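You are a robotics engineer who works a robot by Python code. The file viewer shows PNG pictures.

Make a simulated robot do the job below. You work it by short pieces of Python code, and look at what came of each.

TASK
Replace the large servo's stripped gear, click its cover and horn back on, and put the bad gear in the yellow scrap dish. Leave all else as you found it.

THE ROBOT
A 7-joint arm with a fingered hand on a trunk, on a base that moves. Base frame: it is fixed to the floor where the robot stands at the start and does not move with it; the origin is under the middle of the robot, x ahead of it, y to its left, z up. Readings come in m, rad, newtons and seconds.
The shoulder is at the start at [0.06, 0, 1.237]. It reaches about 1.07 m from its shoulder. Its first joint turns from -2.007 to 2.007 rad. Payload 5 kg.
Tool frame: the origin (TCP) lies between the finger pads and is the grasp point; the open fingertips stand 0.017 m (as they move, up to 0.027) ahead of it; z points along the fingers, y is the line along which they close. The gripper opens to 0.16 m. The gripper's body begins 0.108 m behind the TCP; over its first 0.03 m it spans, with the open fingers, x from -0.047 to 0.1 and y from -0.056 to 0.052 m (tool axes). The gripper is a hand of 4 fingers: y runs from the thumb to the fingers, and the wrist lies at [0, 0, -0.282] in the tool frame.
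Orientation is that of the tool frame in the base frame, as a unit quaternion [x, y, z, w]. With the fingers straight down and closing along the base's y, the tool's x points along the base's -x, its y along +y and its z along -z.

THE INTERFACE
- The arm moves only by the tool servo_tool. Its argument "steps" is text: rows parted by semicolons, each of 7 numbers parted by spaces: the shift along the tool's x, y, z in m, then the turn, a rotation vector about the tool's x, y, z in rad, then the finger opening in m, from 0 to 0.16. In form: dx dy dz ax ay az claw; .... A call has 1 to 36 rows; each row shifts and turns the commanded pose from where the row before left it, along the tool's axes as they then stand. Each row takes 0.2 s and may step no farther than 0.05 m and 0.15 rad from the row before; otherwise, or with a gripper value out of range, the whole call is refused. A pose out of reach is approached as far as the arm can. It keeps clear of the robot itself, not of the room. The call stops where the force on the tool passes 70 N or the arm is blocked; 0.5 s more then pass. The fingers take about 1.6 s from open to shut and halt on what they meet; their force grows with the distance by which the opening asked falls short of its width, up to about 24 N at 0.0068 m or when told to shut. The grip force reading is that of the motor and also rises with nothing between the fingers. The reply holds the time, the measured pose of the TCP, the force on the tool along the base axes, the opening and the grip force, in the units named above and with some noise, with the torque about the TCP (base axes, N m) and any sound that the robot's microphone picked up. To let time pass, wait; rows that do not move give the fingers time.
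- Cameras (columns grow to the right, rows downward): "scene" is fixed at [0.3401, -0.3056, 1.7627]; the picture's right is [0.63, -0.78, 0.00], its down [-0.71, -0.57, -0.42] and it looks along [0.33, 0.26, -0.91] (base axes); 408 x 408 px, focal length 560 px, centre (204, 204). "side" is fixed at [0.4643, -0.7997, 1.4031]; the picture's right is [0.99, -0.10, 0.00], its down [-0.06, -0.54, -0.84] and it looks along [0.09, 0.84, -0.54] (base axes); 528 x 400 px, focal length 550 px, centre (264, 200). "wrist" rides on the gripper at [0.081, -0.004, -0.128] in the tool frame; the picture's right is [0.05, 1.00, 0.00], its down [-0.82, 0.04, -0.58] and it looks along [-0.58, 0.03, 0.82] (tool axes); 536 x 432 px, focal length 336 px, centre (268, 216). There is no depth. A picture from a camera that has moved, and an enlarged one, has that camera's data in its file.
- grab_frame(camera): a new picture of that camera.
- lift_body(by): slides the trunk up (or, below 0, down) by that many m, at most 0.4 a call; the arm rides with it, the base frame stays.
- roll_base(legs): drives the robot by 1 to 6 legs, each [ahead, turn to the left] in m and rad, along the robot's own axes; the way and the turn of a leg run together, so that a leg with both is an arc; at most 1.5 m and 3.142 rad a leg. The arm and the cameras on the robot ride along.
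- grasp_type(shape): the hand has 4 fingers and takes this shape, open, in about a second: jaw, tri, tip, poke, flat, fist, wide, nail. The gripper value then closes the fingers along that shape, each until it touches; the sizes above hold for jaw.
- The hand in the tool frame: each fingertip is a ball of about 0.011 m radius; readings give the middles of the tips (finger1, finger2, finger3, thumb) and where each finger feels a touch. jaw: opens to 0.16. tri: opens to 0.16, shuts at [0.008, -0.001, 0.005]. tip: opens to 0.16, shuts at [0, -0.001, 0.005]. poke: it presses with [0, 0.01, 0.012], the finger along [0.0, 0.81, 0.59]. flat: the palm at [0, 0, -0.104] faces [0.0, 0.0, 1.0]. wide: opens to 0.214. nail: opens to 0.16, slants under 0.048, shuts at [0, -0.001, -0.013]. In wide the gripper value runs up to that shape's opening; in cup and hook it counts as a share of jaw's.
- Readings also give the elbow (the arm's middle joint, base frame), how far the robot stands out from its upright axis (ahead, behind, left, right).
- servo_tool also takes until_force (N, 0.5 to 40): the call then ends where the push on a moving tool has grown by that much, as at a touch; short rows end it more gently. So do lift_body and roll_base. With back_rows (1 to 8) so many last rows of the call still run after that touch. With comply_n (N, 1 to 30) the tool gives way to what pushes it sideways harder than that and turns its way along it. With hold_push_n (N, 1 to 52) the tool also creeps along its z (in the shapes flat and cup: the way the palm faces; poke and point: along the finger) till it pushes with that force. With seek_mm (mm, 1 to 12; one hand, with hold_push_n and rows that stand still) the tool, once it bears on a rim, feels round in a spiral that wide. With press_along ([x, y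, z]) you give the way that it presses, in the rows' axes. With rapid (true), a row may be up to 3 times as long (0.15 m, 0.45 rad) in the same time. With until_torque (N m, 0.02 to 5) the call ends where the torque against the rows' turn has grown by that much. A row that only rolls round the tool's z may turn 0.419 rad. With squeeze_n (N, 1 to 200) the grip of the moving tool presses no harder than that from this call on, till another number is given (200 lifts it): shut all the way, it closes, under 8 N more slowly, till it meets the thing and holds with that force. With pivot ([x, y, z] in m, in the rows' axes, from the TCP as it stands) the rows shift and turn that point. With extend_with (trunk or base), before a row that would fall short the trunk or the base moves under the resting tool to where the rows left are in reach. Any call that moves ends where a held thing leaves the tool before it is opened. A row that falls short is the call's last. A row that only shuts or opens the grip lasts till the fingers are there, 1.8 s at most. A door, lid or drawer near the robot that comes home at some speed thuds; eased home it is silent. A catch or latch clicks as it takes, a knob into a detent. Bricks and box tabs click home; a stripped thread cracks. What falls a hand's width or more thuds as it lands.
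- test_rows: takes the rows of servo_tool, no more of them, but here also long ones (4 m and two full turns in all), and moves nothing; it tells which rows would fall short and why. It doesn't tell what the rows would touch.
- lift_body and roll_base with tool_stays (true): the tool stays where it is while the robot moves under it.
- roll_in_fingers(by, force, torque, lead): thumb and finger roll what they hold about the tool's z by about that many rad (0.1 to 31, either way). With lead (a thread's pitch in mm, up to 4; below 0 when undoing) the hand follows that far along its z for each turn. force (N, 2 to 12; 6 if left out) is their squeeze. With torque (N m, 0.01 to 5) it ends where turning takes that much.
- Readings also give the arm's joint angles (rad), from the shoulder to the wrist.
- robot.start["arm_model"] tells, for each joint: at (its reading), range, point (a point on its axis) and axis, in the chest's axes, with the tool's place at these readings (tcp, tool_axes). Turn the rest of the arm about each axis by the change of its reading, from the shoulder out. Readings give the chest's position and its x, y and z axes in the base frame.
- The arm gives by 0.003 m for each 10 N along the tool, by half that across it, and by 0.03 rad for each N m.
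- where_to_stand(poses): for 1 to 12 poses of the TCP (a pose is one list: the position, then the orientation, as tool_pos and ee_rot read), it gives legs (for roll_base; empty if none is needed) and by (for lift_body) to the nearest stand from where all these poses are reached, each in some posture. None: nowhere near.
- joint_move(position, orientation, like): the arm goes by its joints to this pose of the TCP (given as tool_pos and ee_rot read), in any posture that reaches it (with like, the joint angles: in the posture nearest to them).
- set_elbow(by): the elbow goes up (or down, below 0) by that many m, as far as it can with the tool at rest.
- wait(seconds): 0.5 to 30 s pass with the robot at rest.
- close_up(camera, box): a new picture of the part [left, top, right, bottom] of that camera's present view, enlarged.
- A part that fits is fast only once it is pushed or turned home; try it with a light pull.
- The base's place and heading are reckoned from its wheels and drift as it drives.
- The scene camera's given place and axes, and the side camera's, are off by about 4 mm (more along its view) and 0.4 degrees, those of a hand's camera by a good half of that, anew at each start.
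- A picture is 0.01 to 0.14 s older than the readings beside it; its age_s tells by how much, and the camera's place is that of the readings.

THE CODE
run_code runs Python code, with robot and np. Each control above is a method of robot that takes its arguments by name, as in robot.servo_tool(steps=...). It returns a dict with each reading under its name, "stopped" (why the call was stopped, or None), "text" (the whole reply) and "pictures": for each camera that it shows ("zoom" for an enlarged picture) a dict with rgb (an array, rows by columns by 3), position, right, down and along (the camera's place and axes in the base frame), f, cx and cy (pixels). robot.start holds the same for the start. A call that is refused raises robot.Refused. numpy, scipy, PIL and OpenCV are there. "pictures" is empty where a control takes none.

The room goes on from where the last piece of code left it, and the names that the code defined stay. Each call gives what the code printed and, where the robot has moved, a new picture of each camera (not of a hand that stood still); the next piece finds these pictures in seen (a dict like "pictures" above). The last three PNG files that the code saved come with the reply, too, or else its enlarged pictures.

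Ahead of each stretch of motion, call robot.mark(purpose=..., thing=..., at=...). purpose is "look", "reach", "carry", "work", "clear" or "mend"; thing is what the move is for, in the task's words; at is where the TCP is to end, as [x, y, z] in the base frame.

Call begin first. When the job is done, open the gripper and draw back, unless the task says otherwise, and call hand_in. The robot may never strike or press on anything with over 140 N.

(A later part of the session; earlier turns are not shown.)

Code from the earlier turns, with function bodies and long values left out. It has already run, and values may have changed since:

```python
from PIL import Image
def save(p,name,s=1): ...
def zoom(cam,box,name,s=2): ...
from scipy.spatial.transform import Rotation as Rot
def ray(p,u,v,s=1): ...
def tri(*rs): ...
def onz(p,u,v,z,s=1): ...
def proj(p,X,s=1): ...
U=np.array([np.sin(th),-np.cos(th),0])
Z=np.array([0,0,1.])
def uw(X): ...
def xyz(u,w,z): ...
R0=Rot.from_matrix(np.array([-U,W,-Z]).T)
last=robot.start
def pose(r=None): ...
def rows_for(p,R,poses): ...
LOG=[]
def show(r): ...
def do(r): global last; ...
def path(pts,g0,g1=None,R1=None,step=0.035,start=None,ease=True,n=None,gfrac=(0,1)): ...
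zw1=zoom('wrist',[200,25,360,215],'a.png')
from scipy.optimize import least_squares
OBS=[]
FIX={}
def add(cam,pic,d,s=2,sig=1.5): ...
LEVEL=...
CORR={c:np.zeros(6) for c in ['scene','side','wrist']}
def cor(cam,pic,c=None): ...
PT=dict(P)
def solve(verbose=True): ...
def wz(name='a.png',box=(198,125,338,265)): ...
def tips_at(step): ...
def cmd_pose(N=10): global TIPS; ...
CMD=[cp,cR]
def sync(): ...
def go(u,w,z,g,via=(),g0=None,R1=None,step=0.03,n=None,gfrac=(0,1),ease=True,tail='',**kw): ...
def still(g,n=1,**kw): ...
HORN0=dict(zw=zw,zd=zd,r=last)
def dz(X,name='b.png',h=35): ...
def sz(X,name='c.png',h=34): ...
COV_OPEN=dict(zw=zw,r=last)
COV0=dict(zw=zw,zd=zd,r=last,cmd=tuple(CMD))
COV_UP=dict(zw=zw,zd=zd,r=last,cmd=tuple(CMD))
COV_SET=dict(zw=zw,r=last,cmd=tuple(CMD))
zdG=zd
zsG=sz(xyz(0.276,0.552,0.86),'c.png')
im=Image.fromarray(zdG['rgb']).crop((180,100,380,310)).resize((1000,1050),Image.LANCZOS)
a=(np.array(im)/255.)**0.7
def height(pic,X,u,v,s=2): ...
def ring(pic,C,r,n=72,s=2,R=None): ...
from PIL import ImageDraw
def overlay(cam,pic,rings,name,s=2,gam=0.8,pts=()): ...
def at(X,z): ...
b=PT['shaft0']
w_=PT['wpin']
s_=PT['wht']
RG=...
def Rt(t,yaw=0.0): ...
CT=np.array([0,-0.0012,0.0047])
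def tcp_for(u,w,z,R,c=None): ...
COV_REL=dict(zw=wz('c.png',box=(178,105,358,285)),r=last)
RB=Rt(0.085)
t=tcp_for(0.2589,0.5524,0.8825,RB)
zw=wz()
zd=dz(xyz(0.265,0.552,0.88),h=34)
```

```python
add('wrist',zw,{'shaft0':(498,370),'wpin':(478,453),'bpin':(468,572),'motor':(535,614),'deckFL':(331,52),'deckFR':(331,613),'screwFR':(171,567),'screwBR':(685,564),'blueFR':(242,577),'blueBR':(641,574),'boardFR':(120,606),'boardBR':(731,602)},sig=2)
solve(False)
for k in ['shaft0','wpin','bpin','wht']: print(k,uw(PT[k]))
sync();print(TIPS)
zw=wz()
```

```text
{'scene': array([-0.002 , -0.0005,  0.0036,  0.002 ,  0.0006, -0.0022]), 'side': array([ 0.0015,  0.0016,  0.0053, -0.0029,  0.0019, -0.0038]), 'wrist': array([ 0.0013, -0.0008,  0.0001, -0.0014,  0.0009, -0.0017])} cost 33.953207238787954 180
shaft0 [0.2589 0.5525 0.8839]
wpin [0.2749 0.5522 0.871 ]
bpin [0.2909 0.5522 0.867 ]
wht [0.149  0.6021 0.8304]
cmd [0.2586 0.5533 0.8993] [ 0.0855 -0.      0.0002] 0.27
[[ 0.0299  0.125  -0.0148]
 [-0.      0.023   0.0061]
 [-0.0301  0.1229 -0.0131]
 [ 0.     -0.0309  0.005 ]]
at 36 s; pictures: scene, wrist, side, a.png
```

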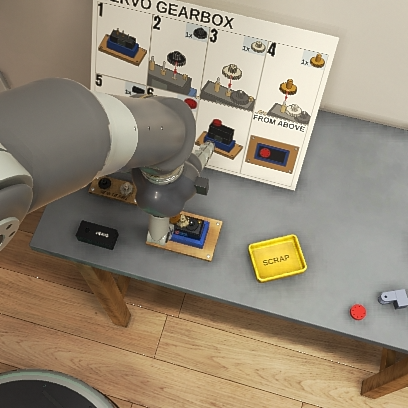

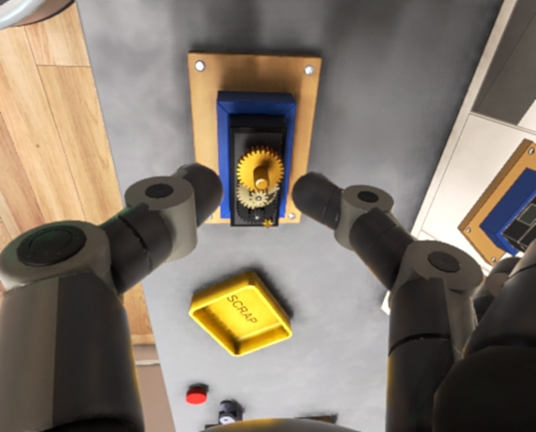

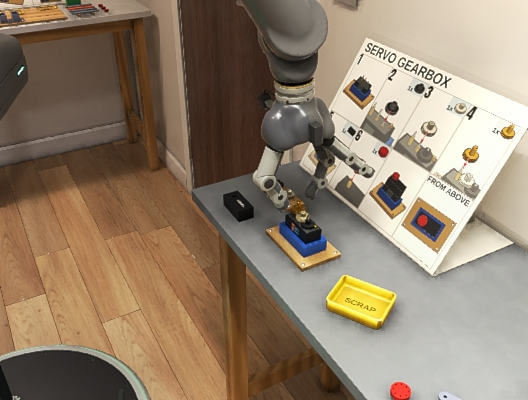

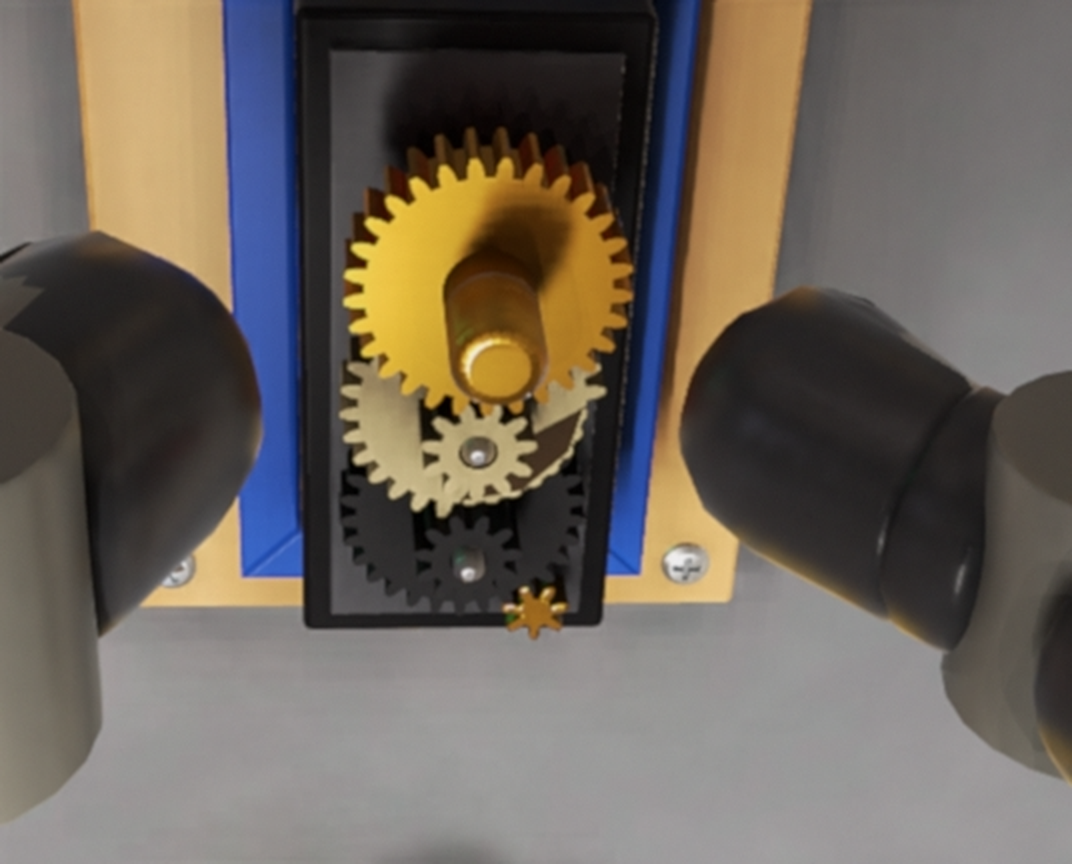

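```python
def campose(pic):
    M=np.array([pic['right'],pic['down'],pic['along']]).T
    return np.array(pic['position']),Rot.from_matrix(M)
for i in range(4):
    g=robot.grab_frame(camera='wrist')['pictures']['wrist']; print(g['position'],g['right'],g['along'])
print(last['pictures']['wrist']['position'] if 'wrist' in last['pictures'] else last['pictures'].keys())
S_=[(robot.start['pictures']['wrist'],robot.start),(HORN0['zw'],HORN0['r']),(COV_OPEN['zw'],COV_OPEN['r']),(COV0['zw'],COV0['r']),(COV_UP['zw'],COV_UP['r']),(COV_SET['zw'],COV_SET['r']),(COV_REL['zw'],COV_REL['r']),(zw,last),(zw1,LOG[1])]
ms=[];mr=[]
for pic,r in S_:
    p,R=pose(r);c,C=campose(pic); ms.append(R.inv().apply(c-p)); mr.append((R.inv()*C).as_rotvec()); print(ms[-1],mr[-1])
```

```text
[0.564  0.0502 1.0251] [0.8941 0.44   0.0839] [ 0.3192 -0.4945 -0.8084]
[0.564  0.0502 1.0251] [0.8941 0.44   0.0839] [ 0.3192 -0.4945 -0.8084]
[0.564  0.0502 1.0251] [0.8941 0.44   0.0839] [ 0.3192 -0.4945 -0.8084]
[0.564  0.0502 1.0251] [0.8941 0.44   0.0839] [ 0.3192 -0.4945 -0.8084]
dict_keys([])
[ 0.0818 -0.0026 -0.129 ] [-0.4883 -0.4672  1.4669]
[ 0.0804 -0.0051 -0.1286] [-0.4915 -0.4648  1.4649]
[ 0.0817 -0.0049 -0.129 ] [-0.4926 -0.4665  1.4684]
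[ 0.0815 -0.006  -0.1272] [-0.4904 -0.4686  1.4671]
[ 0.0812 -0.0055 -0.1277] [-0.4898 -0.4701  1.4675]
[ 0.0815 -0.005  -0.1288] [-0.4902 -0.4668  1.4673]
[ 0.0813 -0.0069 -0.1273] [-0.4908 -0.4651  1.4668]
[ 0.0807 -0.0063 -0.129 ] [-0.491  -0.4677  1.4641]
[ 0.0802 -0.0055 -0.1275] [-0.4897 -0.4633  1.4675]
at 36 s; pictures: none, as the robot has not moved
```

```python
MR=Rot.from_rotvec(np.mean(mr,0)); MP=np.array([0.081,-0.004,-0.1283])
def toolpose(pic):
    c,C=campose(pic); R=C*MR.inv(); return c-R.apply(MP),R
def tp(pic,Rref=None):
    p,R=toolpose(pic); print('true tool',uw(p),'rot',np.round(uw((R*R0.inv()).as_rotvec()),4),'| cmd',uw(CMD[0]),np.round(uw((CMD[1]*R0.inv()).as_rotvec()),4)); return p,R
for pic,r in S_:
    p,R=toolpose(pic); print(uw(p),np.round(uw((R*R0.inv()).as_rotvec()),4),uw(pose(r)[0]))
p,R=tp(zw)
overlay('wrist',zw,[],'a.png',pts=[p+R.apply(t) for t in TIPS[[1,3]]]+[PT['shaft0'],PT['wpin']])
im=Image.open('a.png');d=ImageDraw.Draw(im);pc=cor('wrist',zw)
for t in TIPS[[1,3]]:
    X=p+R.apply(t);x,y=proj(pc,X,2);rr=0.011*2*pc['f']/((X-pc['position'])@pc['along']);d.ellipse([x-rr,y-rr,x+rr,y+rr],outline=(0,255,0))
im.save('a.png')
zd=dz(xyz(0.265,0.552,0.88),h=34)
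im=Image.open('b.png');d=ImageDraw.Draw(im);pc=cor('side',zd)
for t in TIPS[[1,3]]:
    X=p+R.apply(t);x,y=proj(pc,X,2);rr=0.011*2*pc['f']/((X-pc['position'])@pc['along']);d.ellipse([x-rr,y-rr,x+rr,y+rr],outline=(0,255,0))
im.save('b.png')
```

```text
[0.4713 0.1984 1.1856] [-0.0003  0.0011  1.1657] [0.4727 0.1988 1.185 ]
[0.2601 0.5537 0.9201] [-0.0011 -0.0034 -0.0001] [0.2596 0.5544 0.9198]
[0.2755 0.5543 0.873 ] [-0.0013 -0.0032 -0.0021] [0.2762 0.555  0.8722]
[0.2747 0.5539 0.8723] [-0.0016 -0.004  -0.0017] [0.2751 0.5561 0.8733]
[0.2758 0.5548 0.9196] [-0.0027 -0.0045 -0.0026] [0.2758 0.5567 0.92  ]
[0.1246 0.5069 0.8218] [-0.0029  0.0007 -0.003 ] [0.1251 0.5079 0.8213]
[0.1243 0.5048 0.8204] [-0.0033  0.0003 -0.002 ] [0.1247 0.5076 0.8214]
[0.2586 0.5526 0.898 ] [ 0.085  -0.0046 -0.0014] [0.2582 0.5549 0.8974]
[0.2627 0.5437 0.9369] [ 0.0005 -0.0028 -0.0033] [0.2623 0.545  0.9379]
true tool [0.2586 0.5526 0.898 ] rot [ 0.085  -0.0046 -0.0014] | cmd [0.2586 0.5533 0.8993] [ 0.0855 -0.      0.0002]
at 36 s; pictures: a.png, b.png
```

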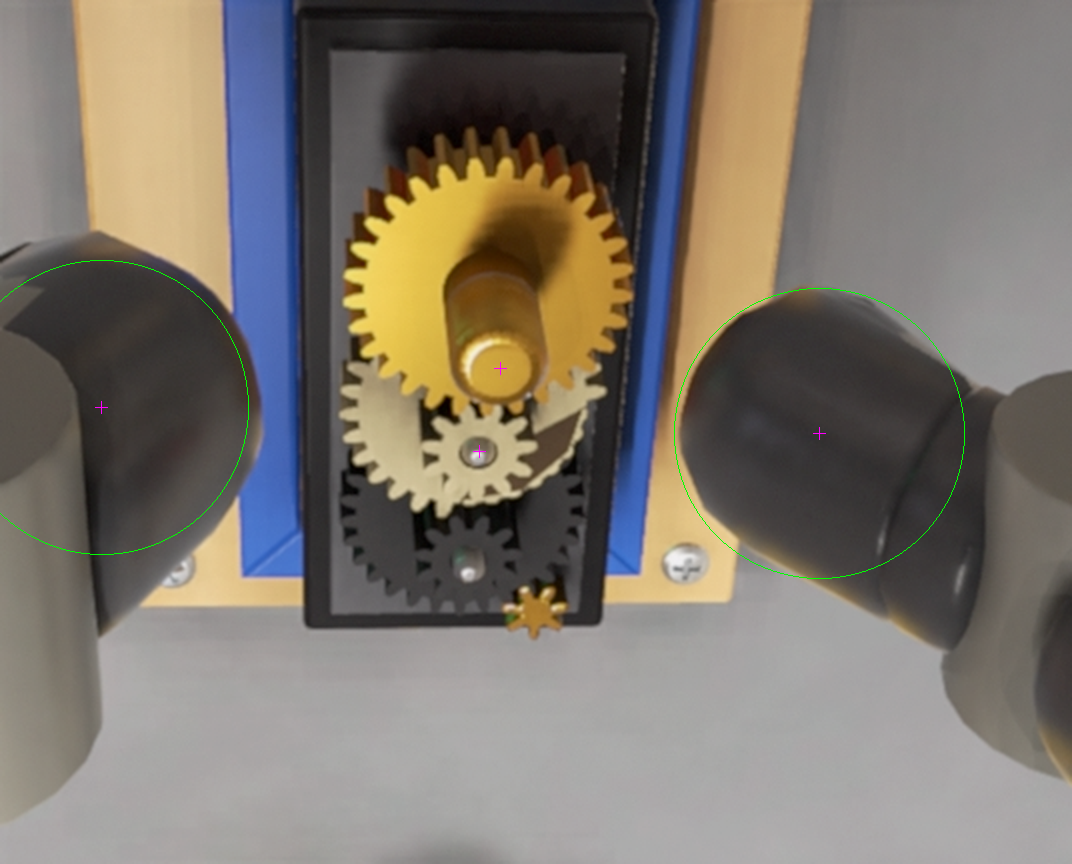

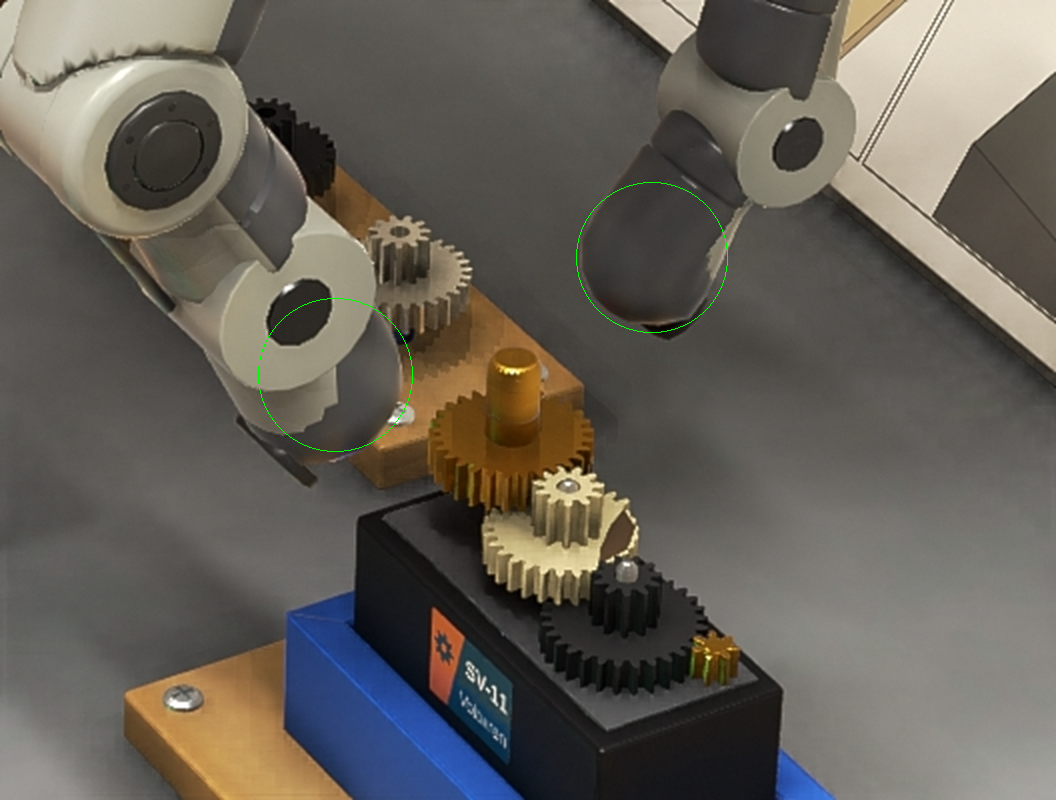

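```python
def pnp(pic,d,s=2,sig=1.5,prior=(0.001,0.003),cam='wrist'):
    def f(x):
        c=cor(cam,pic,CORR[cam]+x)
        return np.r_[np.concatenate([(proj(c,PT[k],s)-v)/sig for k,v in d.items()]),x[:3]/prior[0],x[3:]/prior[1]]
    r=least_squares(f,np.zeros(6),x_scale=0.001)
    return r.x,np.abs(r.fun[:-6]).max()*sig
seenp={}
for o in OBS:
    if o[0]=='wrist' and o[2] not in FIX: seenp.setdefault(tuple(np.round(o[1]['position'],5)),[o[1],{}])[1][o[2]]=(o[3],o[4])
for k,(pic,d) in seenp.items(): print(len(d),pnp(pic,d))
def crop(pic,box,name,s=4,gam=0.7):
    im=Image.fromarray(((pic['rgb']/255.)**gam*255).astype(np.uint8)).crop(box); im=im.resize((im.width*s,im.height*s),Image.LANCZOS); im.save(name)
a=COV_SET['zw']['rgb'].astype(float);b=COV_REL['zw']['rgb'].astype(float)
Image.fromarray(np.clip(128+2*(a-b),0,255).astype(np.uint8)).resize((1072,864)).save('a.png')
```

```text
12 (array([-0.    ,  0.0008, -0.0004, -0.0007,  0.0003,  0.0002]), np.float64(2.4186814168728006))
10 (array([ 0.0003,  0.    , -0.0008,  0.0004,  0.0007,  0.0003]), np.float64(1.9269352942093292))
3 (array([-0.0002, -0.0002,  0.0006,  0.0013, -0.0012,  0.0013]), np.float64(0.7919763110973008))
4 (array([-0.0001, -0.    ,  0.    , -0.    ,  0.    , -0.0003]), np.float64(0.2350676237871312))
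7 (array([-0.0002, -0.0003,  0.0005,  0.0001,  0.0006, -0.0015]), np.float64(0.6473856679075425))
12 (array([ 0.0003,  0.0001, -0.0002,  0.0008, -0.0008, -0.0005]), np.float64(1.0991426441831322))
at 36 s; pictures: a.png
```

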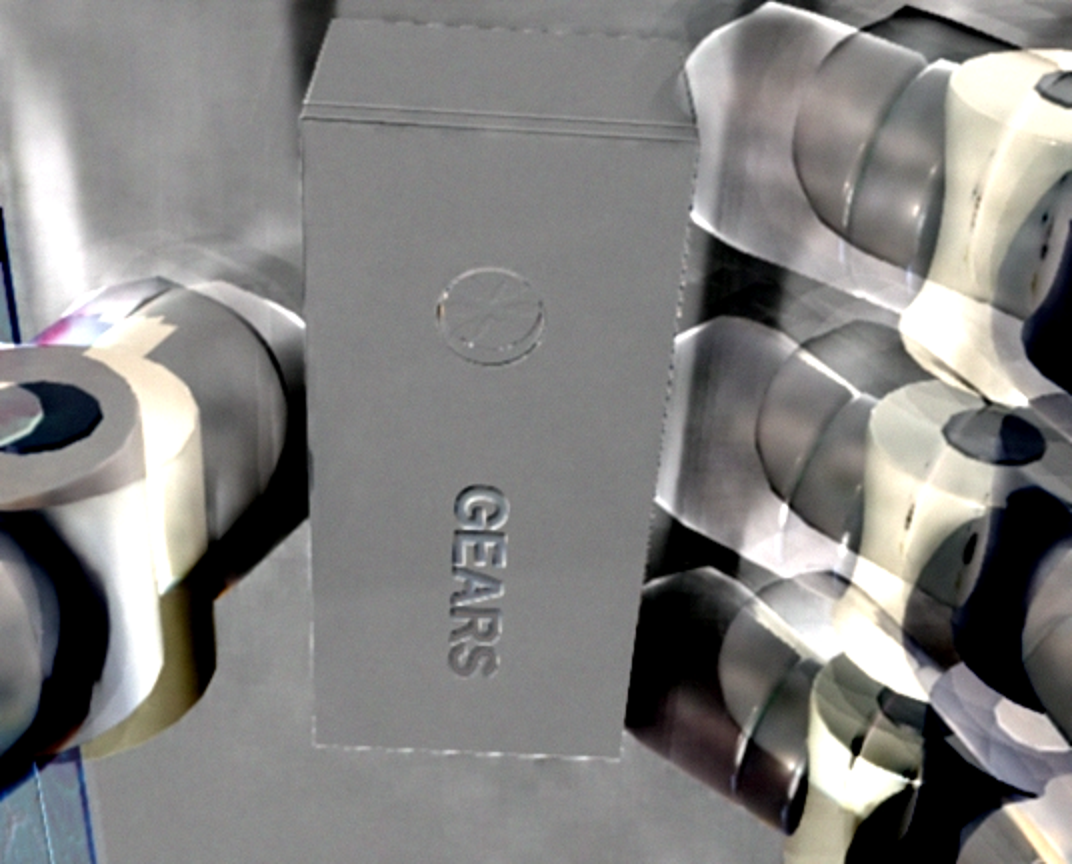

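```python
import inspect
_src='''
def solve(verbose=True):
    names=sorted({o[2] for o in OBS if o[2] not in FIX})
    for n in names:
        if n not in PT:
            rs=[ray(cor(o[0],o[1]),o[3],o[4],o[5]) for o in OBS if o[2]==n]
            PT[n]=tri(*rs)[0] if len(rs)>1 else rs[0][0]+rs[0][1]*(0.85-rs[0][0][2])/rs[0][1][2]
    cams=['scene','side','wrist']
    pics=sorted({tuple(np.round(o[1]['position'],5)) for o in OBS if o[0]=='wrist'})
    x0=np.r_[np.concatenate([CORR[c] for c in cams]),np.concatenate([PT[n] for n in names]),np.zeros(6*len(pics))]
    sg={'scene':[.003,.003,.006]+[.005]*3,'side':[.003,.003,.006]+[.005]*3,'wrist':[.002,.002,.003]+[.003]*3}
    def f(x,detail=False):
        C={c:x[6*i:6*i+6] for i,c in enumerate(cams)}
        X={n:x[18+3*i:21+3*i] for i,n in enumerate(names)};X.update(FIX)
        E=x[18+3*len(names):].reshape(-1,6)
        r=[];cache={}
        for o in OBS:
            if id(o[1]) not in cache:
                c=C[o[0]]
                if o[0]=='wrist': c=c+E[pics.index(tuple(np.round(o[1]['position'],5)))]
                cache[id(o[1])]=cor(o[0],o[1],c)
            e=(proj(cache[id(o[1])],X[o[2]],o[5])-[o[3],o[4]])/o[6]
            if detail and np.abs(e).max()>2: print('res',o[0],o[2],e*o[6])
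            r+=list(e)
        for c in cams: r+=list(C[c]/sg[c])
        r+=list((E/np.array([.0006]*3+[.0015]*3)).ravel())
        for L in LEVEL:
            zz=np.array([X[n][2] for n in L if n in X]); r+=list((zz-zz.mean())/0.0001)
        return np.array(r)
    s=least_squares(f,x0,x_scale=0.001)
    f(s.x,True)
    for i,c in enumerate(cams): CORR[c]=s.x[6*i:6*i+6]
    for i,n in enumerate(names):
        PT[n]=s.x[18+3*i:21+3*i]
        if verbose: print(n,uw(PT[n]))
    print(CORR,'cost',s.cost,len(s.fun)-len(s.x))
'''
exec(_src)
LEVEL+=[['deckFL','deckFR','deckBR'],['hT0','hT2','hT4','hT6']]
solve(False)
for k in ['shaft0','wpin','bpin','wht','brassW','deckFL','deckFR','screwFL']: print(k,uw(PT[k]))
def truecam(pic,d,s=2):
    x,e=pnp(pic,d,s); c=cor('wrist',pic,CORR['wrist']+x); print('pnp',np.round(x,4),round(float(e),1)); return c
def truetool(c):
    Mc=np.array([c['right'],c['down'],c['along']]).T
    M=Mc@Rot.from_rotvec(CORR['wrist'][3:]).inv().as_matrix()
    q=dict(position=c['position']-M@CORR['wrist'][:3],right=M[:,0],down=M[:,1],along=M[:,2])
    return tp(q)
c=truecam(zw,{'shaft0':(498,370),'wpin':(478,453),'bpin':(468,572),'motor':(535,614),'deckFL':(331,52),'deckFR':(331,613),'screwBR':(685,564),'blueFR':(242,577),'blueBR':(641,574),'boardBR':(731,602)})
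p,R=truetool(c)
t=tcp_for(*uw(PT['shaft0'])[:2],0.8822,RB); print(t)
err=uw(p-CMD[0]);print(err)
go(t[0]-0.5*err[0],t[1]-0.5*err[1],t[2]-0.5*err[2],0.016,g0=0.024,R1=RB,n=4,tail='; 0 0 0 0 0 0 0.016')
zw=wz();zd=dz(xyz(0.265,0.552,0.88),h=34)
```

```text
res side boardBR [ 1.067  -5.1608]
{'scene': array([-0.0014, -0.0003,  0.0023,  0.0023, -0.0002, -0.0012]), 'side': array([ 0.0009,  0.0018,  0.004 , -0.0027,  0.0024, -0.003 ]), 'wrist': array([ 0.0013, -0.0007, -0.0003,  0.0009,  0.0009, -0.0013])} cost 24.10392055614569 187
shaft0 [0.2586 0.5526 0.8837]
wpin [0.2746 0.5523 0.8708]
bpin [0.2906 0.5523 0.8667]
wht [0.1485 0.6024 0.8301]
brassW [0.2588 0.5527 0.8705]
deckFL [0.2453 0.5395 0.8517]
deckFR [0.3064 0.5394 0.8518]
screwFL [0.221  0.5195 0.8102]
pnp [ 0.0004 -0.0001 -0.      0.0005 -0.0012 -0.0006] 1.3
true tool [0.2584 0.5529 0.8979] rot [ 0.0836 -0.0042 -0.0016] | cmd [0.2586 0.5533 0.8993] [ 0.0855 -0.      0.0002]
[0.2586 0.5534 0.887 ]
[-0.0002 -0.0004 -0.0013]
t 37.6 uw [0.2598 0.5545 0.8867] rot(uwz) [ 0.0843 -0.0044 -0.0035] F(uwz) [0.04 0.09 0.1 ] M [ 0.016 -0.039 -0.03 ] gap 0.0158 gf 0.1 stop None
    fingertips: [[0.0295, 0.1228, -0.012], [-0.0003, 0.0164, 0.0052], [-0.0299, 0.1219, -0.0119], [0.0005, -0.0213, 0.0042]]
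    joints allow a turn about the tool's z of: [4.712, -3.142]
at 38 s; pictures: scene, wrist, side, a.png, b.png
```

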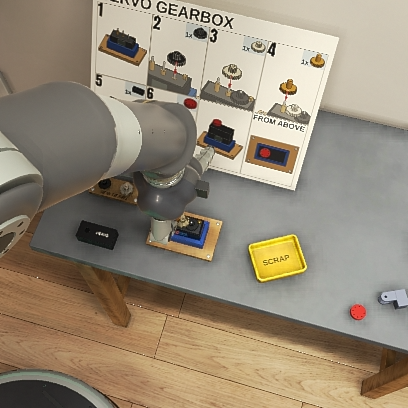

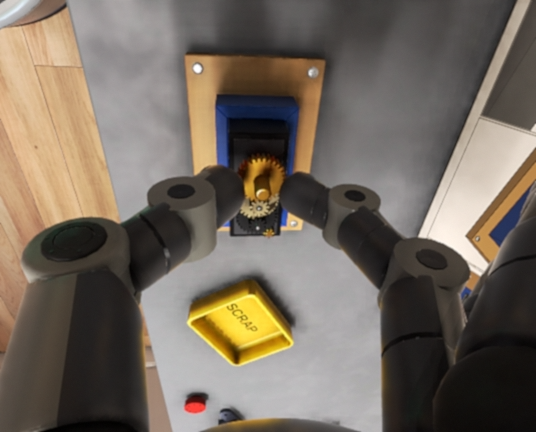

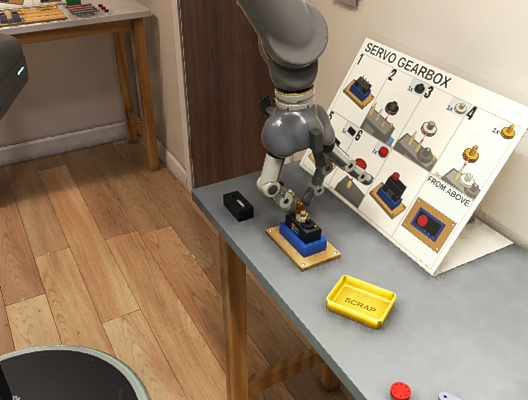

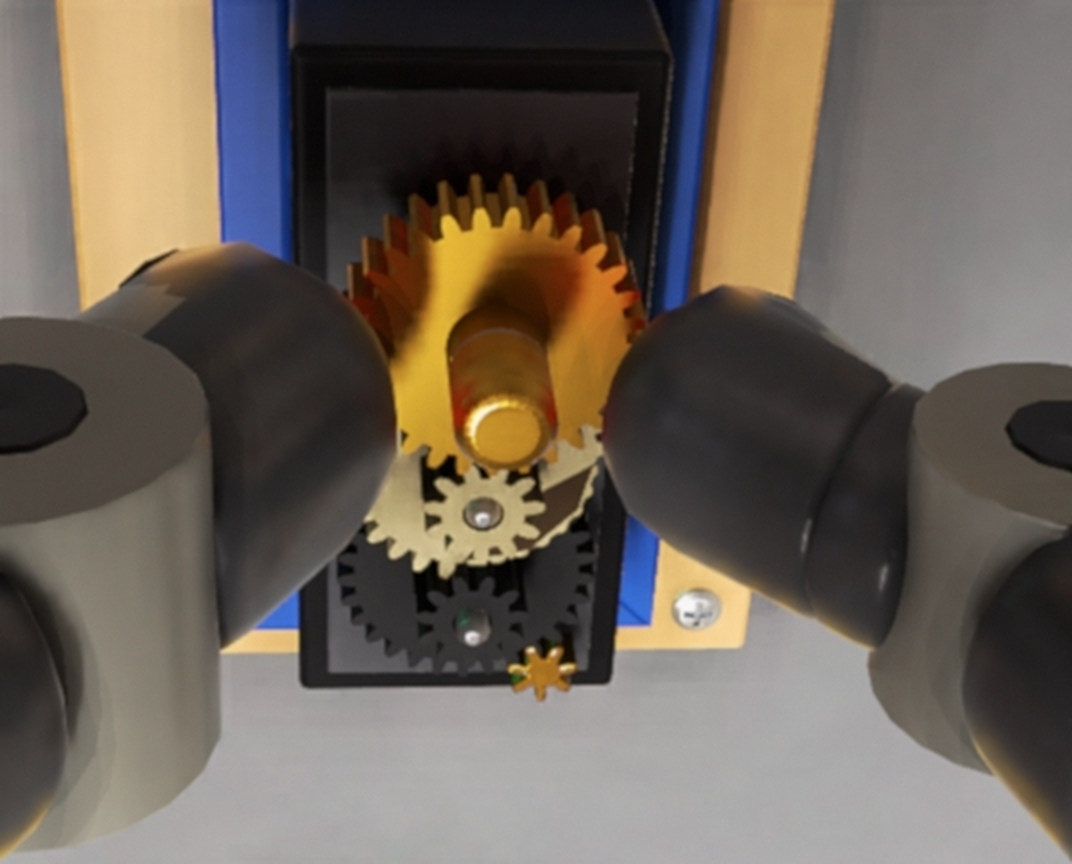

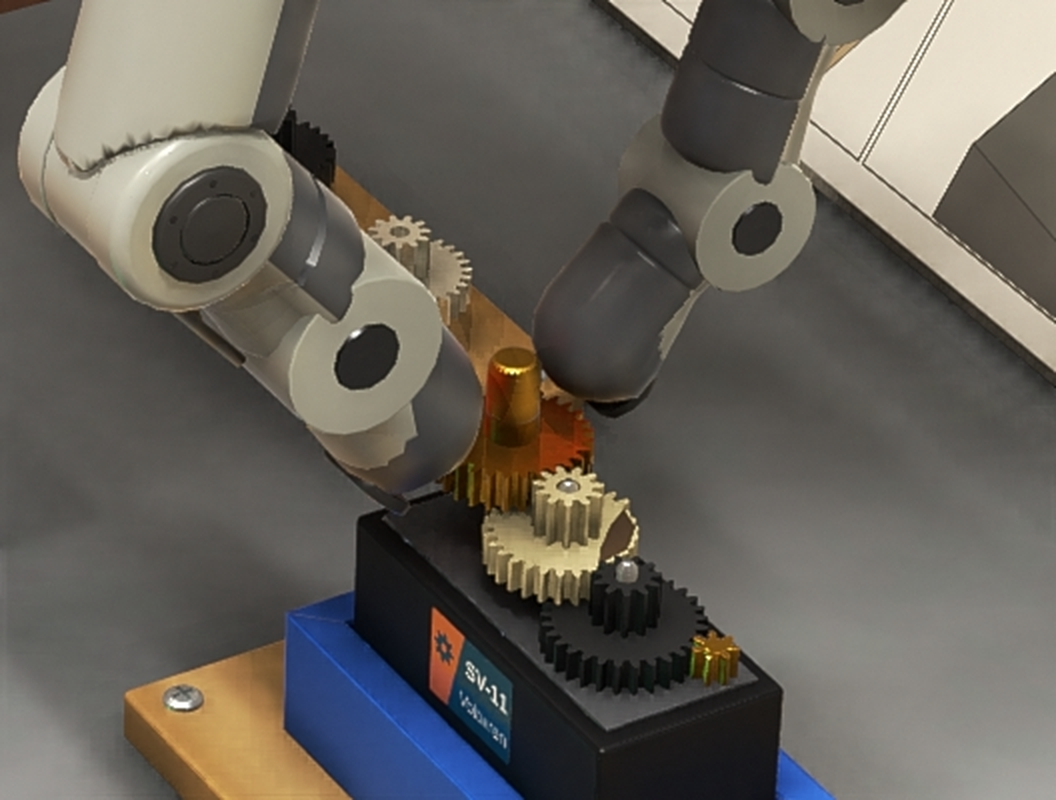

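```python
c=truecam(zw,{'shaft0':(505,433),'wpin':(483,513),'bpin':(473,634),'motor':(543,673),'deckFL':(328,91),'deckFR':(329,672),'screwBR':(696,609),'blueBR':(652,626),'boardBR':(743,647)})
truetool(c)
do(robot.servo_tool(steps='0 0 0 0 0 0 0; 0 0 0 0 0 0 0; 0 0 0 0 0 0 0',squeeze_n=6))
zw=wz();zd=dz(xyz(0.265,0.552,0.88),h=34)
```

```text
pnp [ 0.0001  0.0011 -0.0006  0.0011 -0.0019  0.0003] 1.4
true tool [0.2595 0.5531 0.8868] rot [ 0.0836 -0.0042 -0.0014] | cmd [0.2587 0.5536 0.8877] [ 0.085  0.    -0.   ]
t 39.3 uw [0.2599 0.5544 0.8866] rot(uwz) [ 0.0843 -0.0044 -0.0035] F(uwz) [ 0.77 -0.22 -0.6 ] M [ 0.001 -0.022  0.   ] gap 0.0047 gf 5.8 stop None
    mean force: [-0.42, -0.09, 0.05]
    fingertips: [[0.0293, 0.1043, 0.0006], [-0.0004, 0.0126, 0.0059], [-0.0303, 0.1044, 0.0003], [0.0005, -0.015, 0.0039]]
    touch: [-, [0.0008, 0.0056, 0.0097], -, [0.0001, -0.0069, 0.0071]]
    joints allow a turn about the tool's z of: [4.712, -3.142]
at 39 s; pictures: scene, wrist, side, a.png, b.png
```

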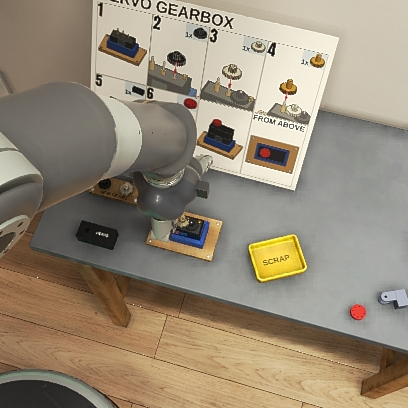

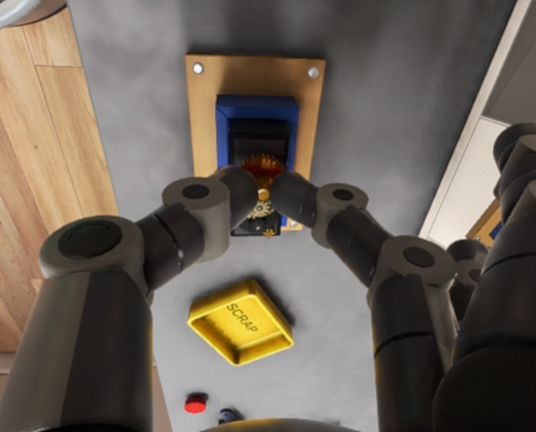

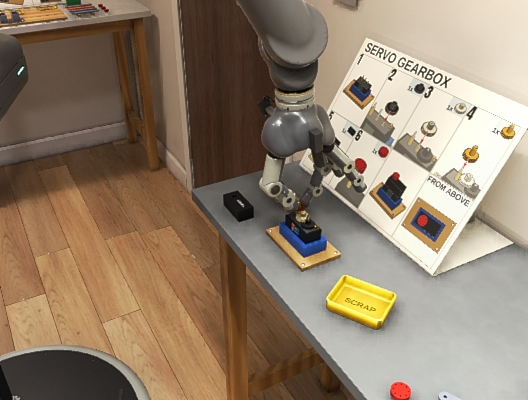

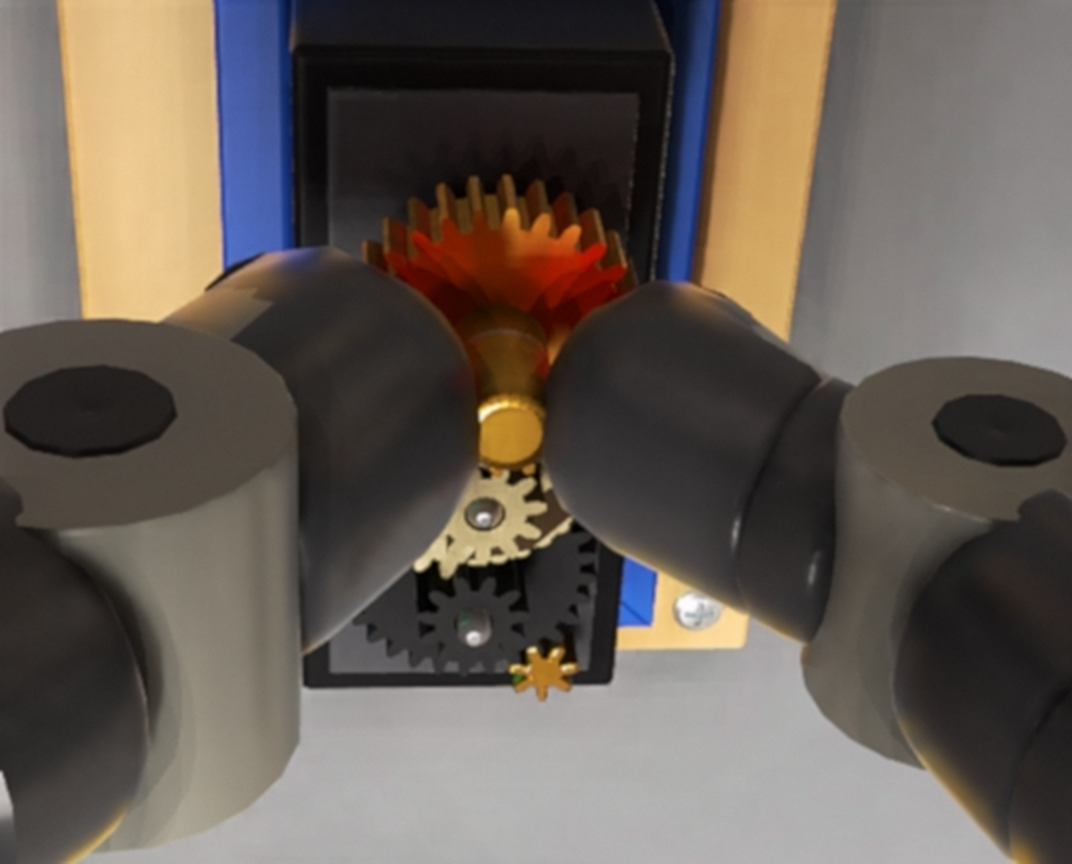

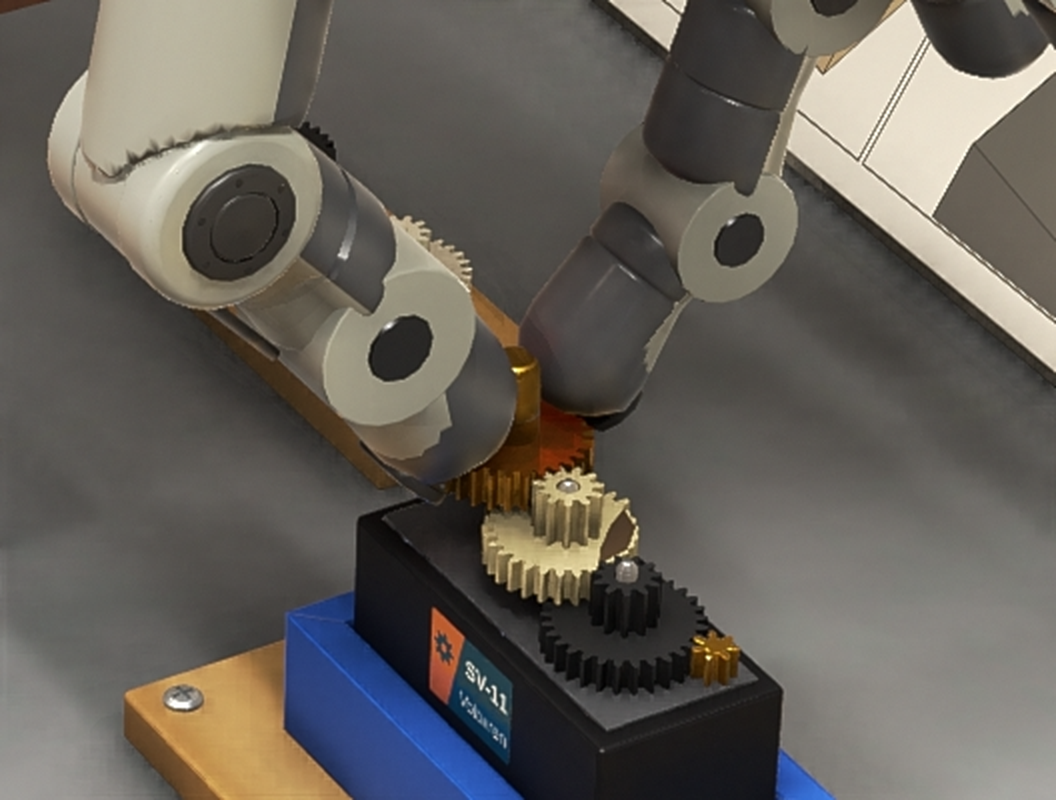

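```python
BR0=dict(zw=zw,zd=zd,r=last,cmd=tuple(CMD))
a=uw(CMD[0])
robot.mark(purpose='work',thing='brass output gear',at=list(xyz(a[0],a[1],0.907)))
go(a[0],a[1],0.907,0.0,R1=RB,n=6)
zw=wz();zd=dz(xyz(0.265,0.552,0.88),h=34)
```

```text
t 40.8 uw [0.2578 0.5539 0.907 ] rot(uwz) [ 0.0854 -0.0061 -0.0035] F(uwz) [-0.42 -0.47 -0.1 ] M [ 0.005 -0.013 -0.01 ] gap 0.0045 gf 5.9 stop None
    fingertips: [[0.0293, 0.0948, 0.0052], [-0.0004, 0.0126, 0.0059], [-0.0305, 0.0942, 0.0054], [0.0005, -0.015, 0.0039]]
    touch: [-, [0.0012, 0.0053, 0.009], -, [0.0, -0.007, 0.0072]]
    joints allow a turn about the tool's z of: [4.887, -2.967]
at 41 s; pictures: scene, wrist, side, a.png, b.png
```

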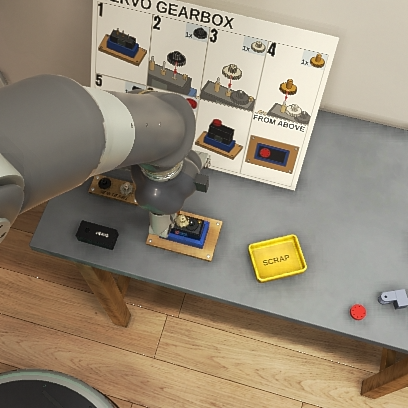

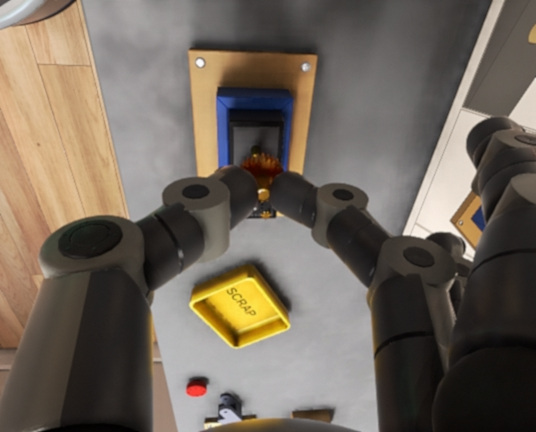

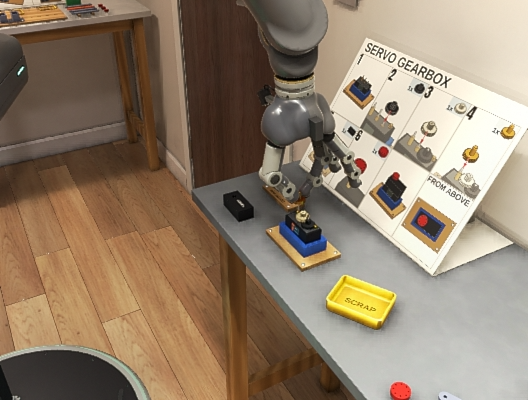

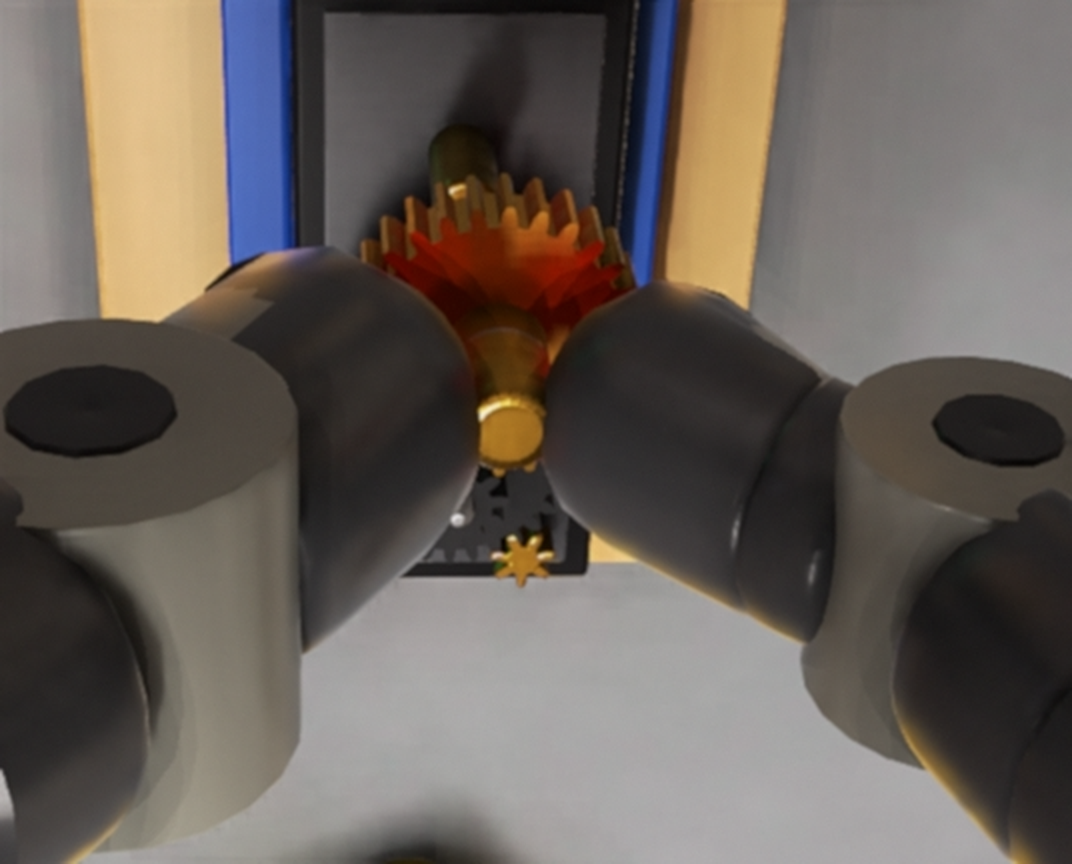

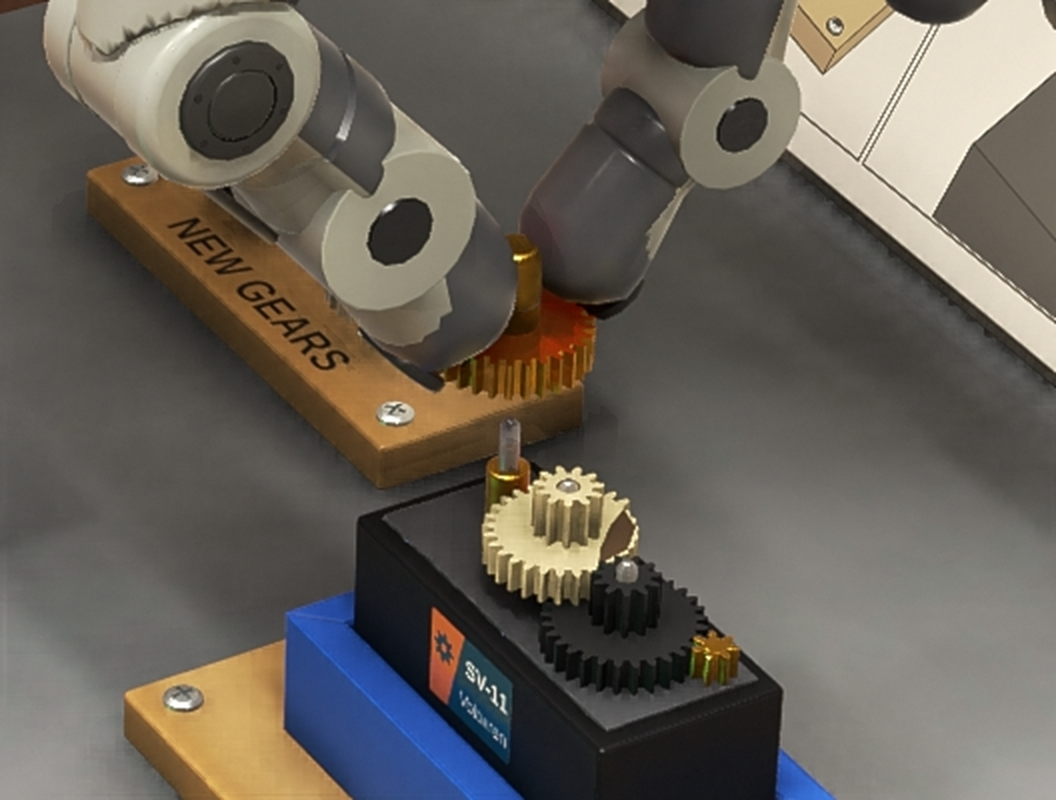

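```python
BR_UP=dict(zw=zw,zd=zd,r=last,cmd=tuple(CMD))
robot.mark(purpose='carry',thing='brass output gear',at=list(xyz(0.368,0.492,0.823)))
go(0.368,0.492,0.830,0.0,via=[(0.33,0.51,0.912),(0.368,0.492,0.885)],R1=RB,step=0.025)
go(0.368,0.492,0.819,0.0,R1=RB,n=7,ease=False,until_force=1.5)
zw=wz();zd=dz(xyz(0.368,0.492,0.81),h=34)
```

```text
t 42.8 uw [0.37   0.4919 0.8301] rot(uwz) [ 0.0843 -0.0044 -0.0019] F(uwz) [-0.07 -0.41 -0.2 ] M [-0.011 -0.05   0.   ] gap 0.0045 gf 6.4 stop None
    fingertips: [[0.0293, 0.0948, 0.0052], [-0.0004, 0.0126, 0.0059], [-0.0305, 0.0942, 0.0054], [0.0005, -0.015, 0.0039]]
    touch: [-, [0.0012, 0.0048, 0.0098], -, [-0.0003, -0.0057, 0.0073]]
    joints allow a turn about the tool's z of: [4.887, -2.793]
t 44.6 uw [0.3684 0.4912 0.8233] rot(uwz) [ 0.0843 -0.0044 -0.0019] F(uwz) [-0.77  0.22  0.8 ] M [ 0.016  0.037 -0.03 ] gap 0.0045 gf 6.3 stop stopped in row 6: the force on the tool changed by as much as was asked; the commanded pose now lies on the row's line, as far along as the tool got
    fingertips: [[0.0293, 0.0948, 0.0052], [-0.0004, 0.0126, 0.0059], [-0.0305, 0.0942, 0.0054], [0.0005, -0.015, 0.0039]]
    touch: [-, [0.0008, 0.0058, 0.01], -, [-0.0001, -0.0069, 0.0072]]
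    joints allow a turn about the tool's z of: [4.887, -2.793]
    stopped in row 6: the force on the tool changed by as much as was asked; the commanded pose now lies on the row's line, as far along as the tool got
cmd [0.3681 0.492  0.823 ] [ 0.0848 -0.      0.0002] 0.27
at 45 s; pictures: scene, wrist, side, a.png, b.png
```

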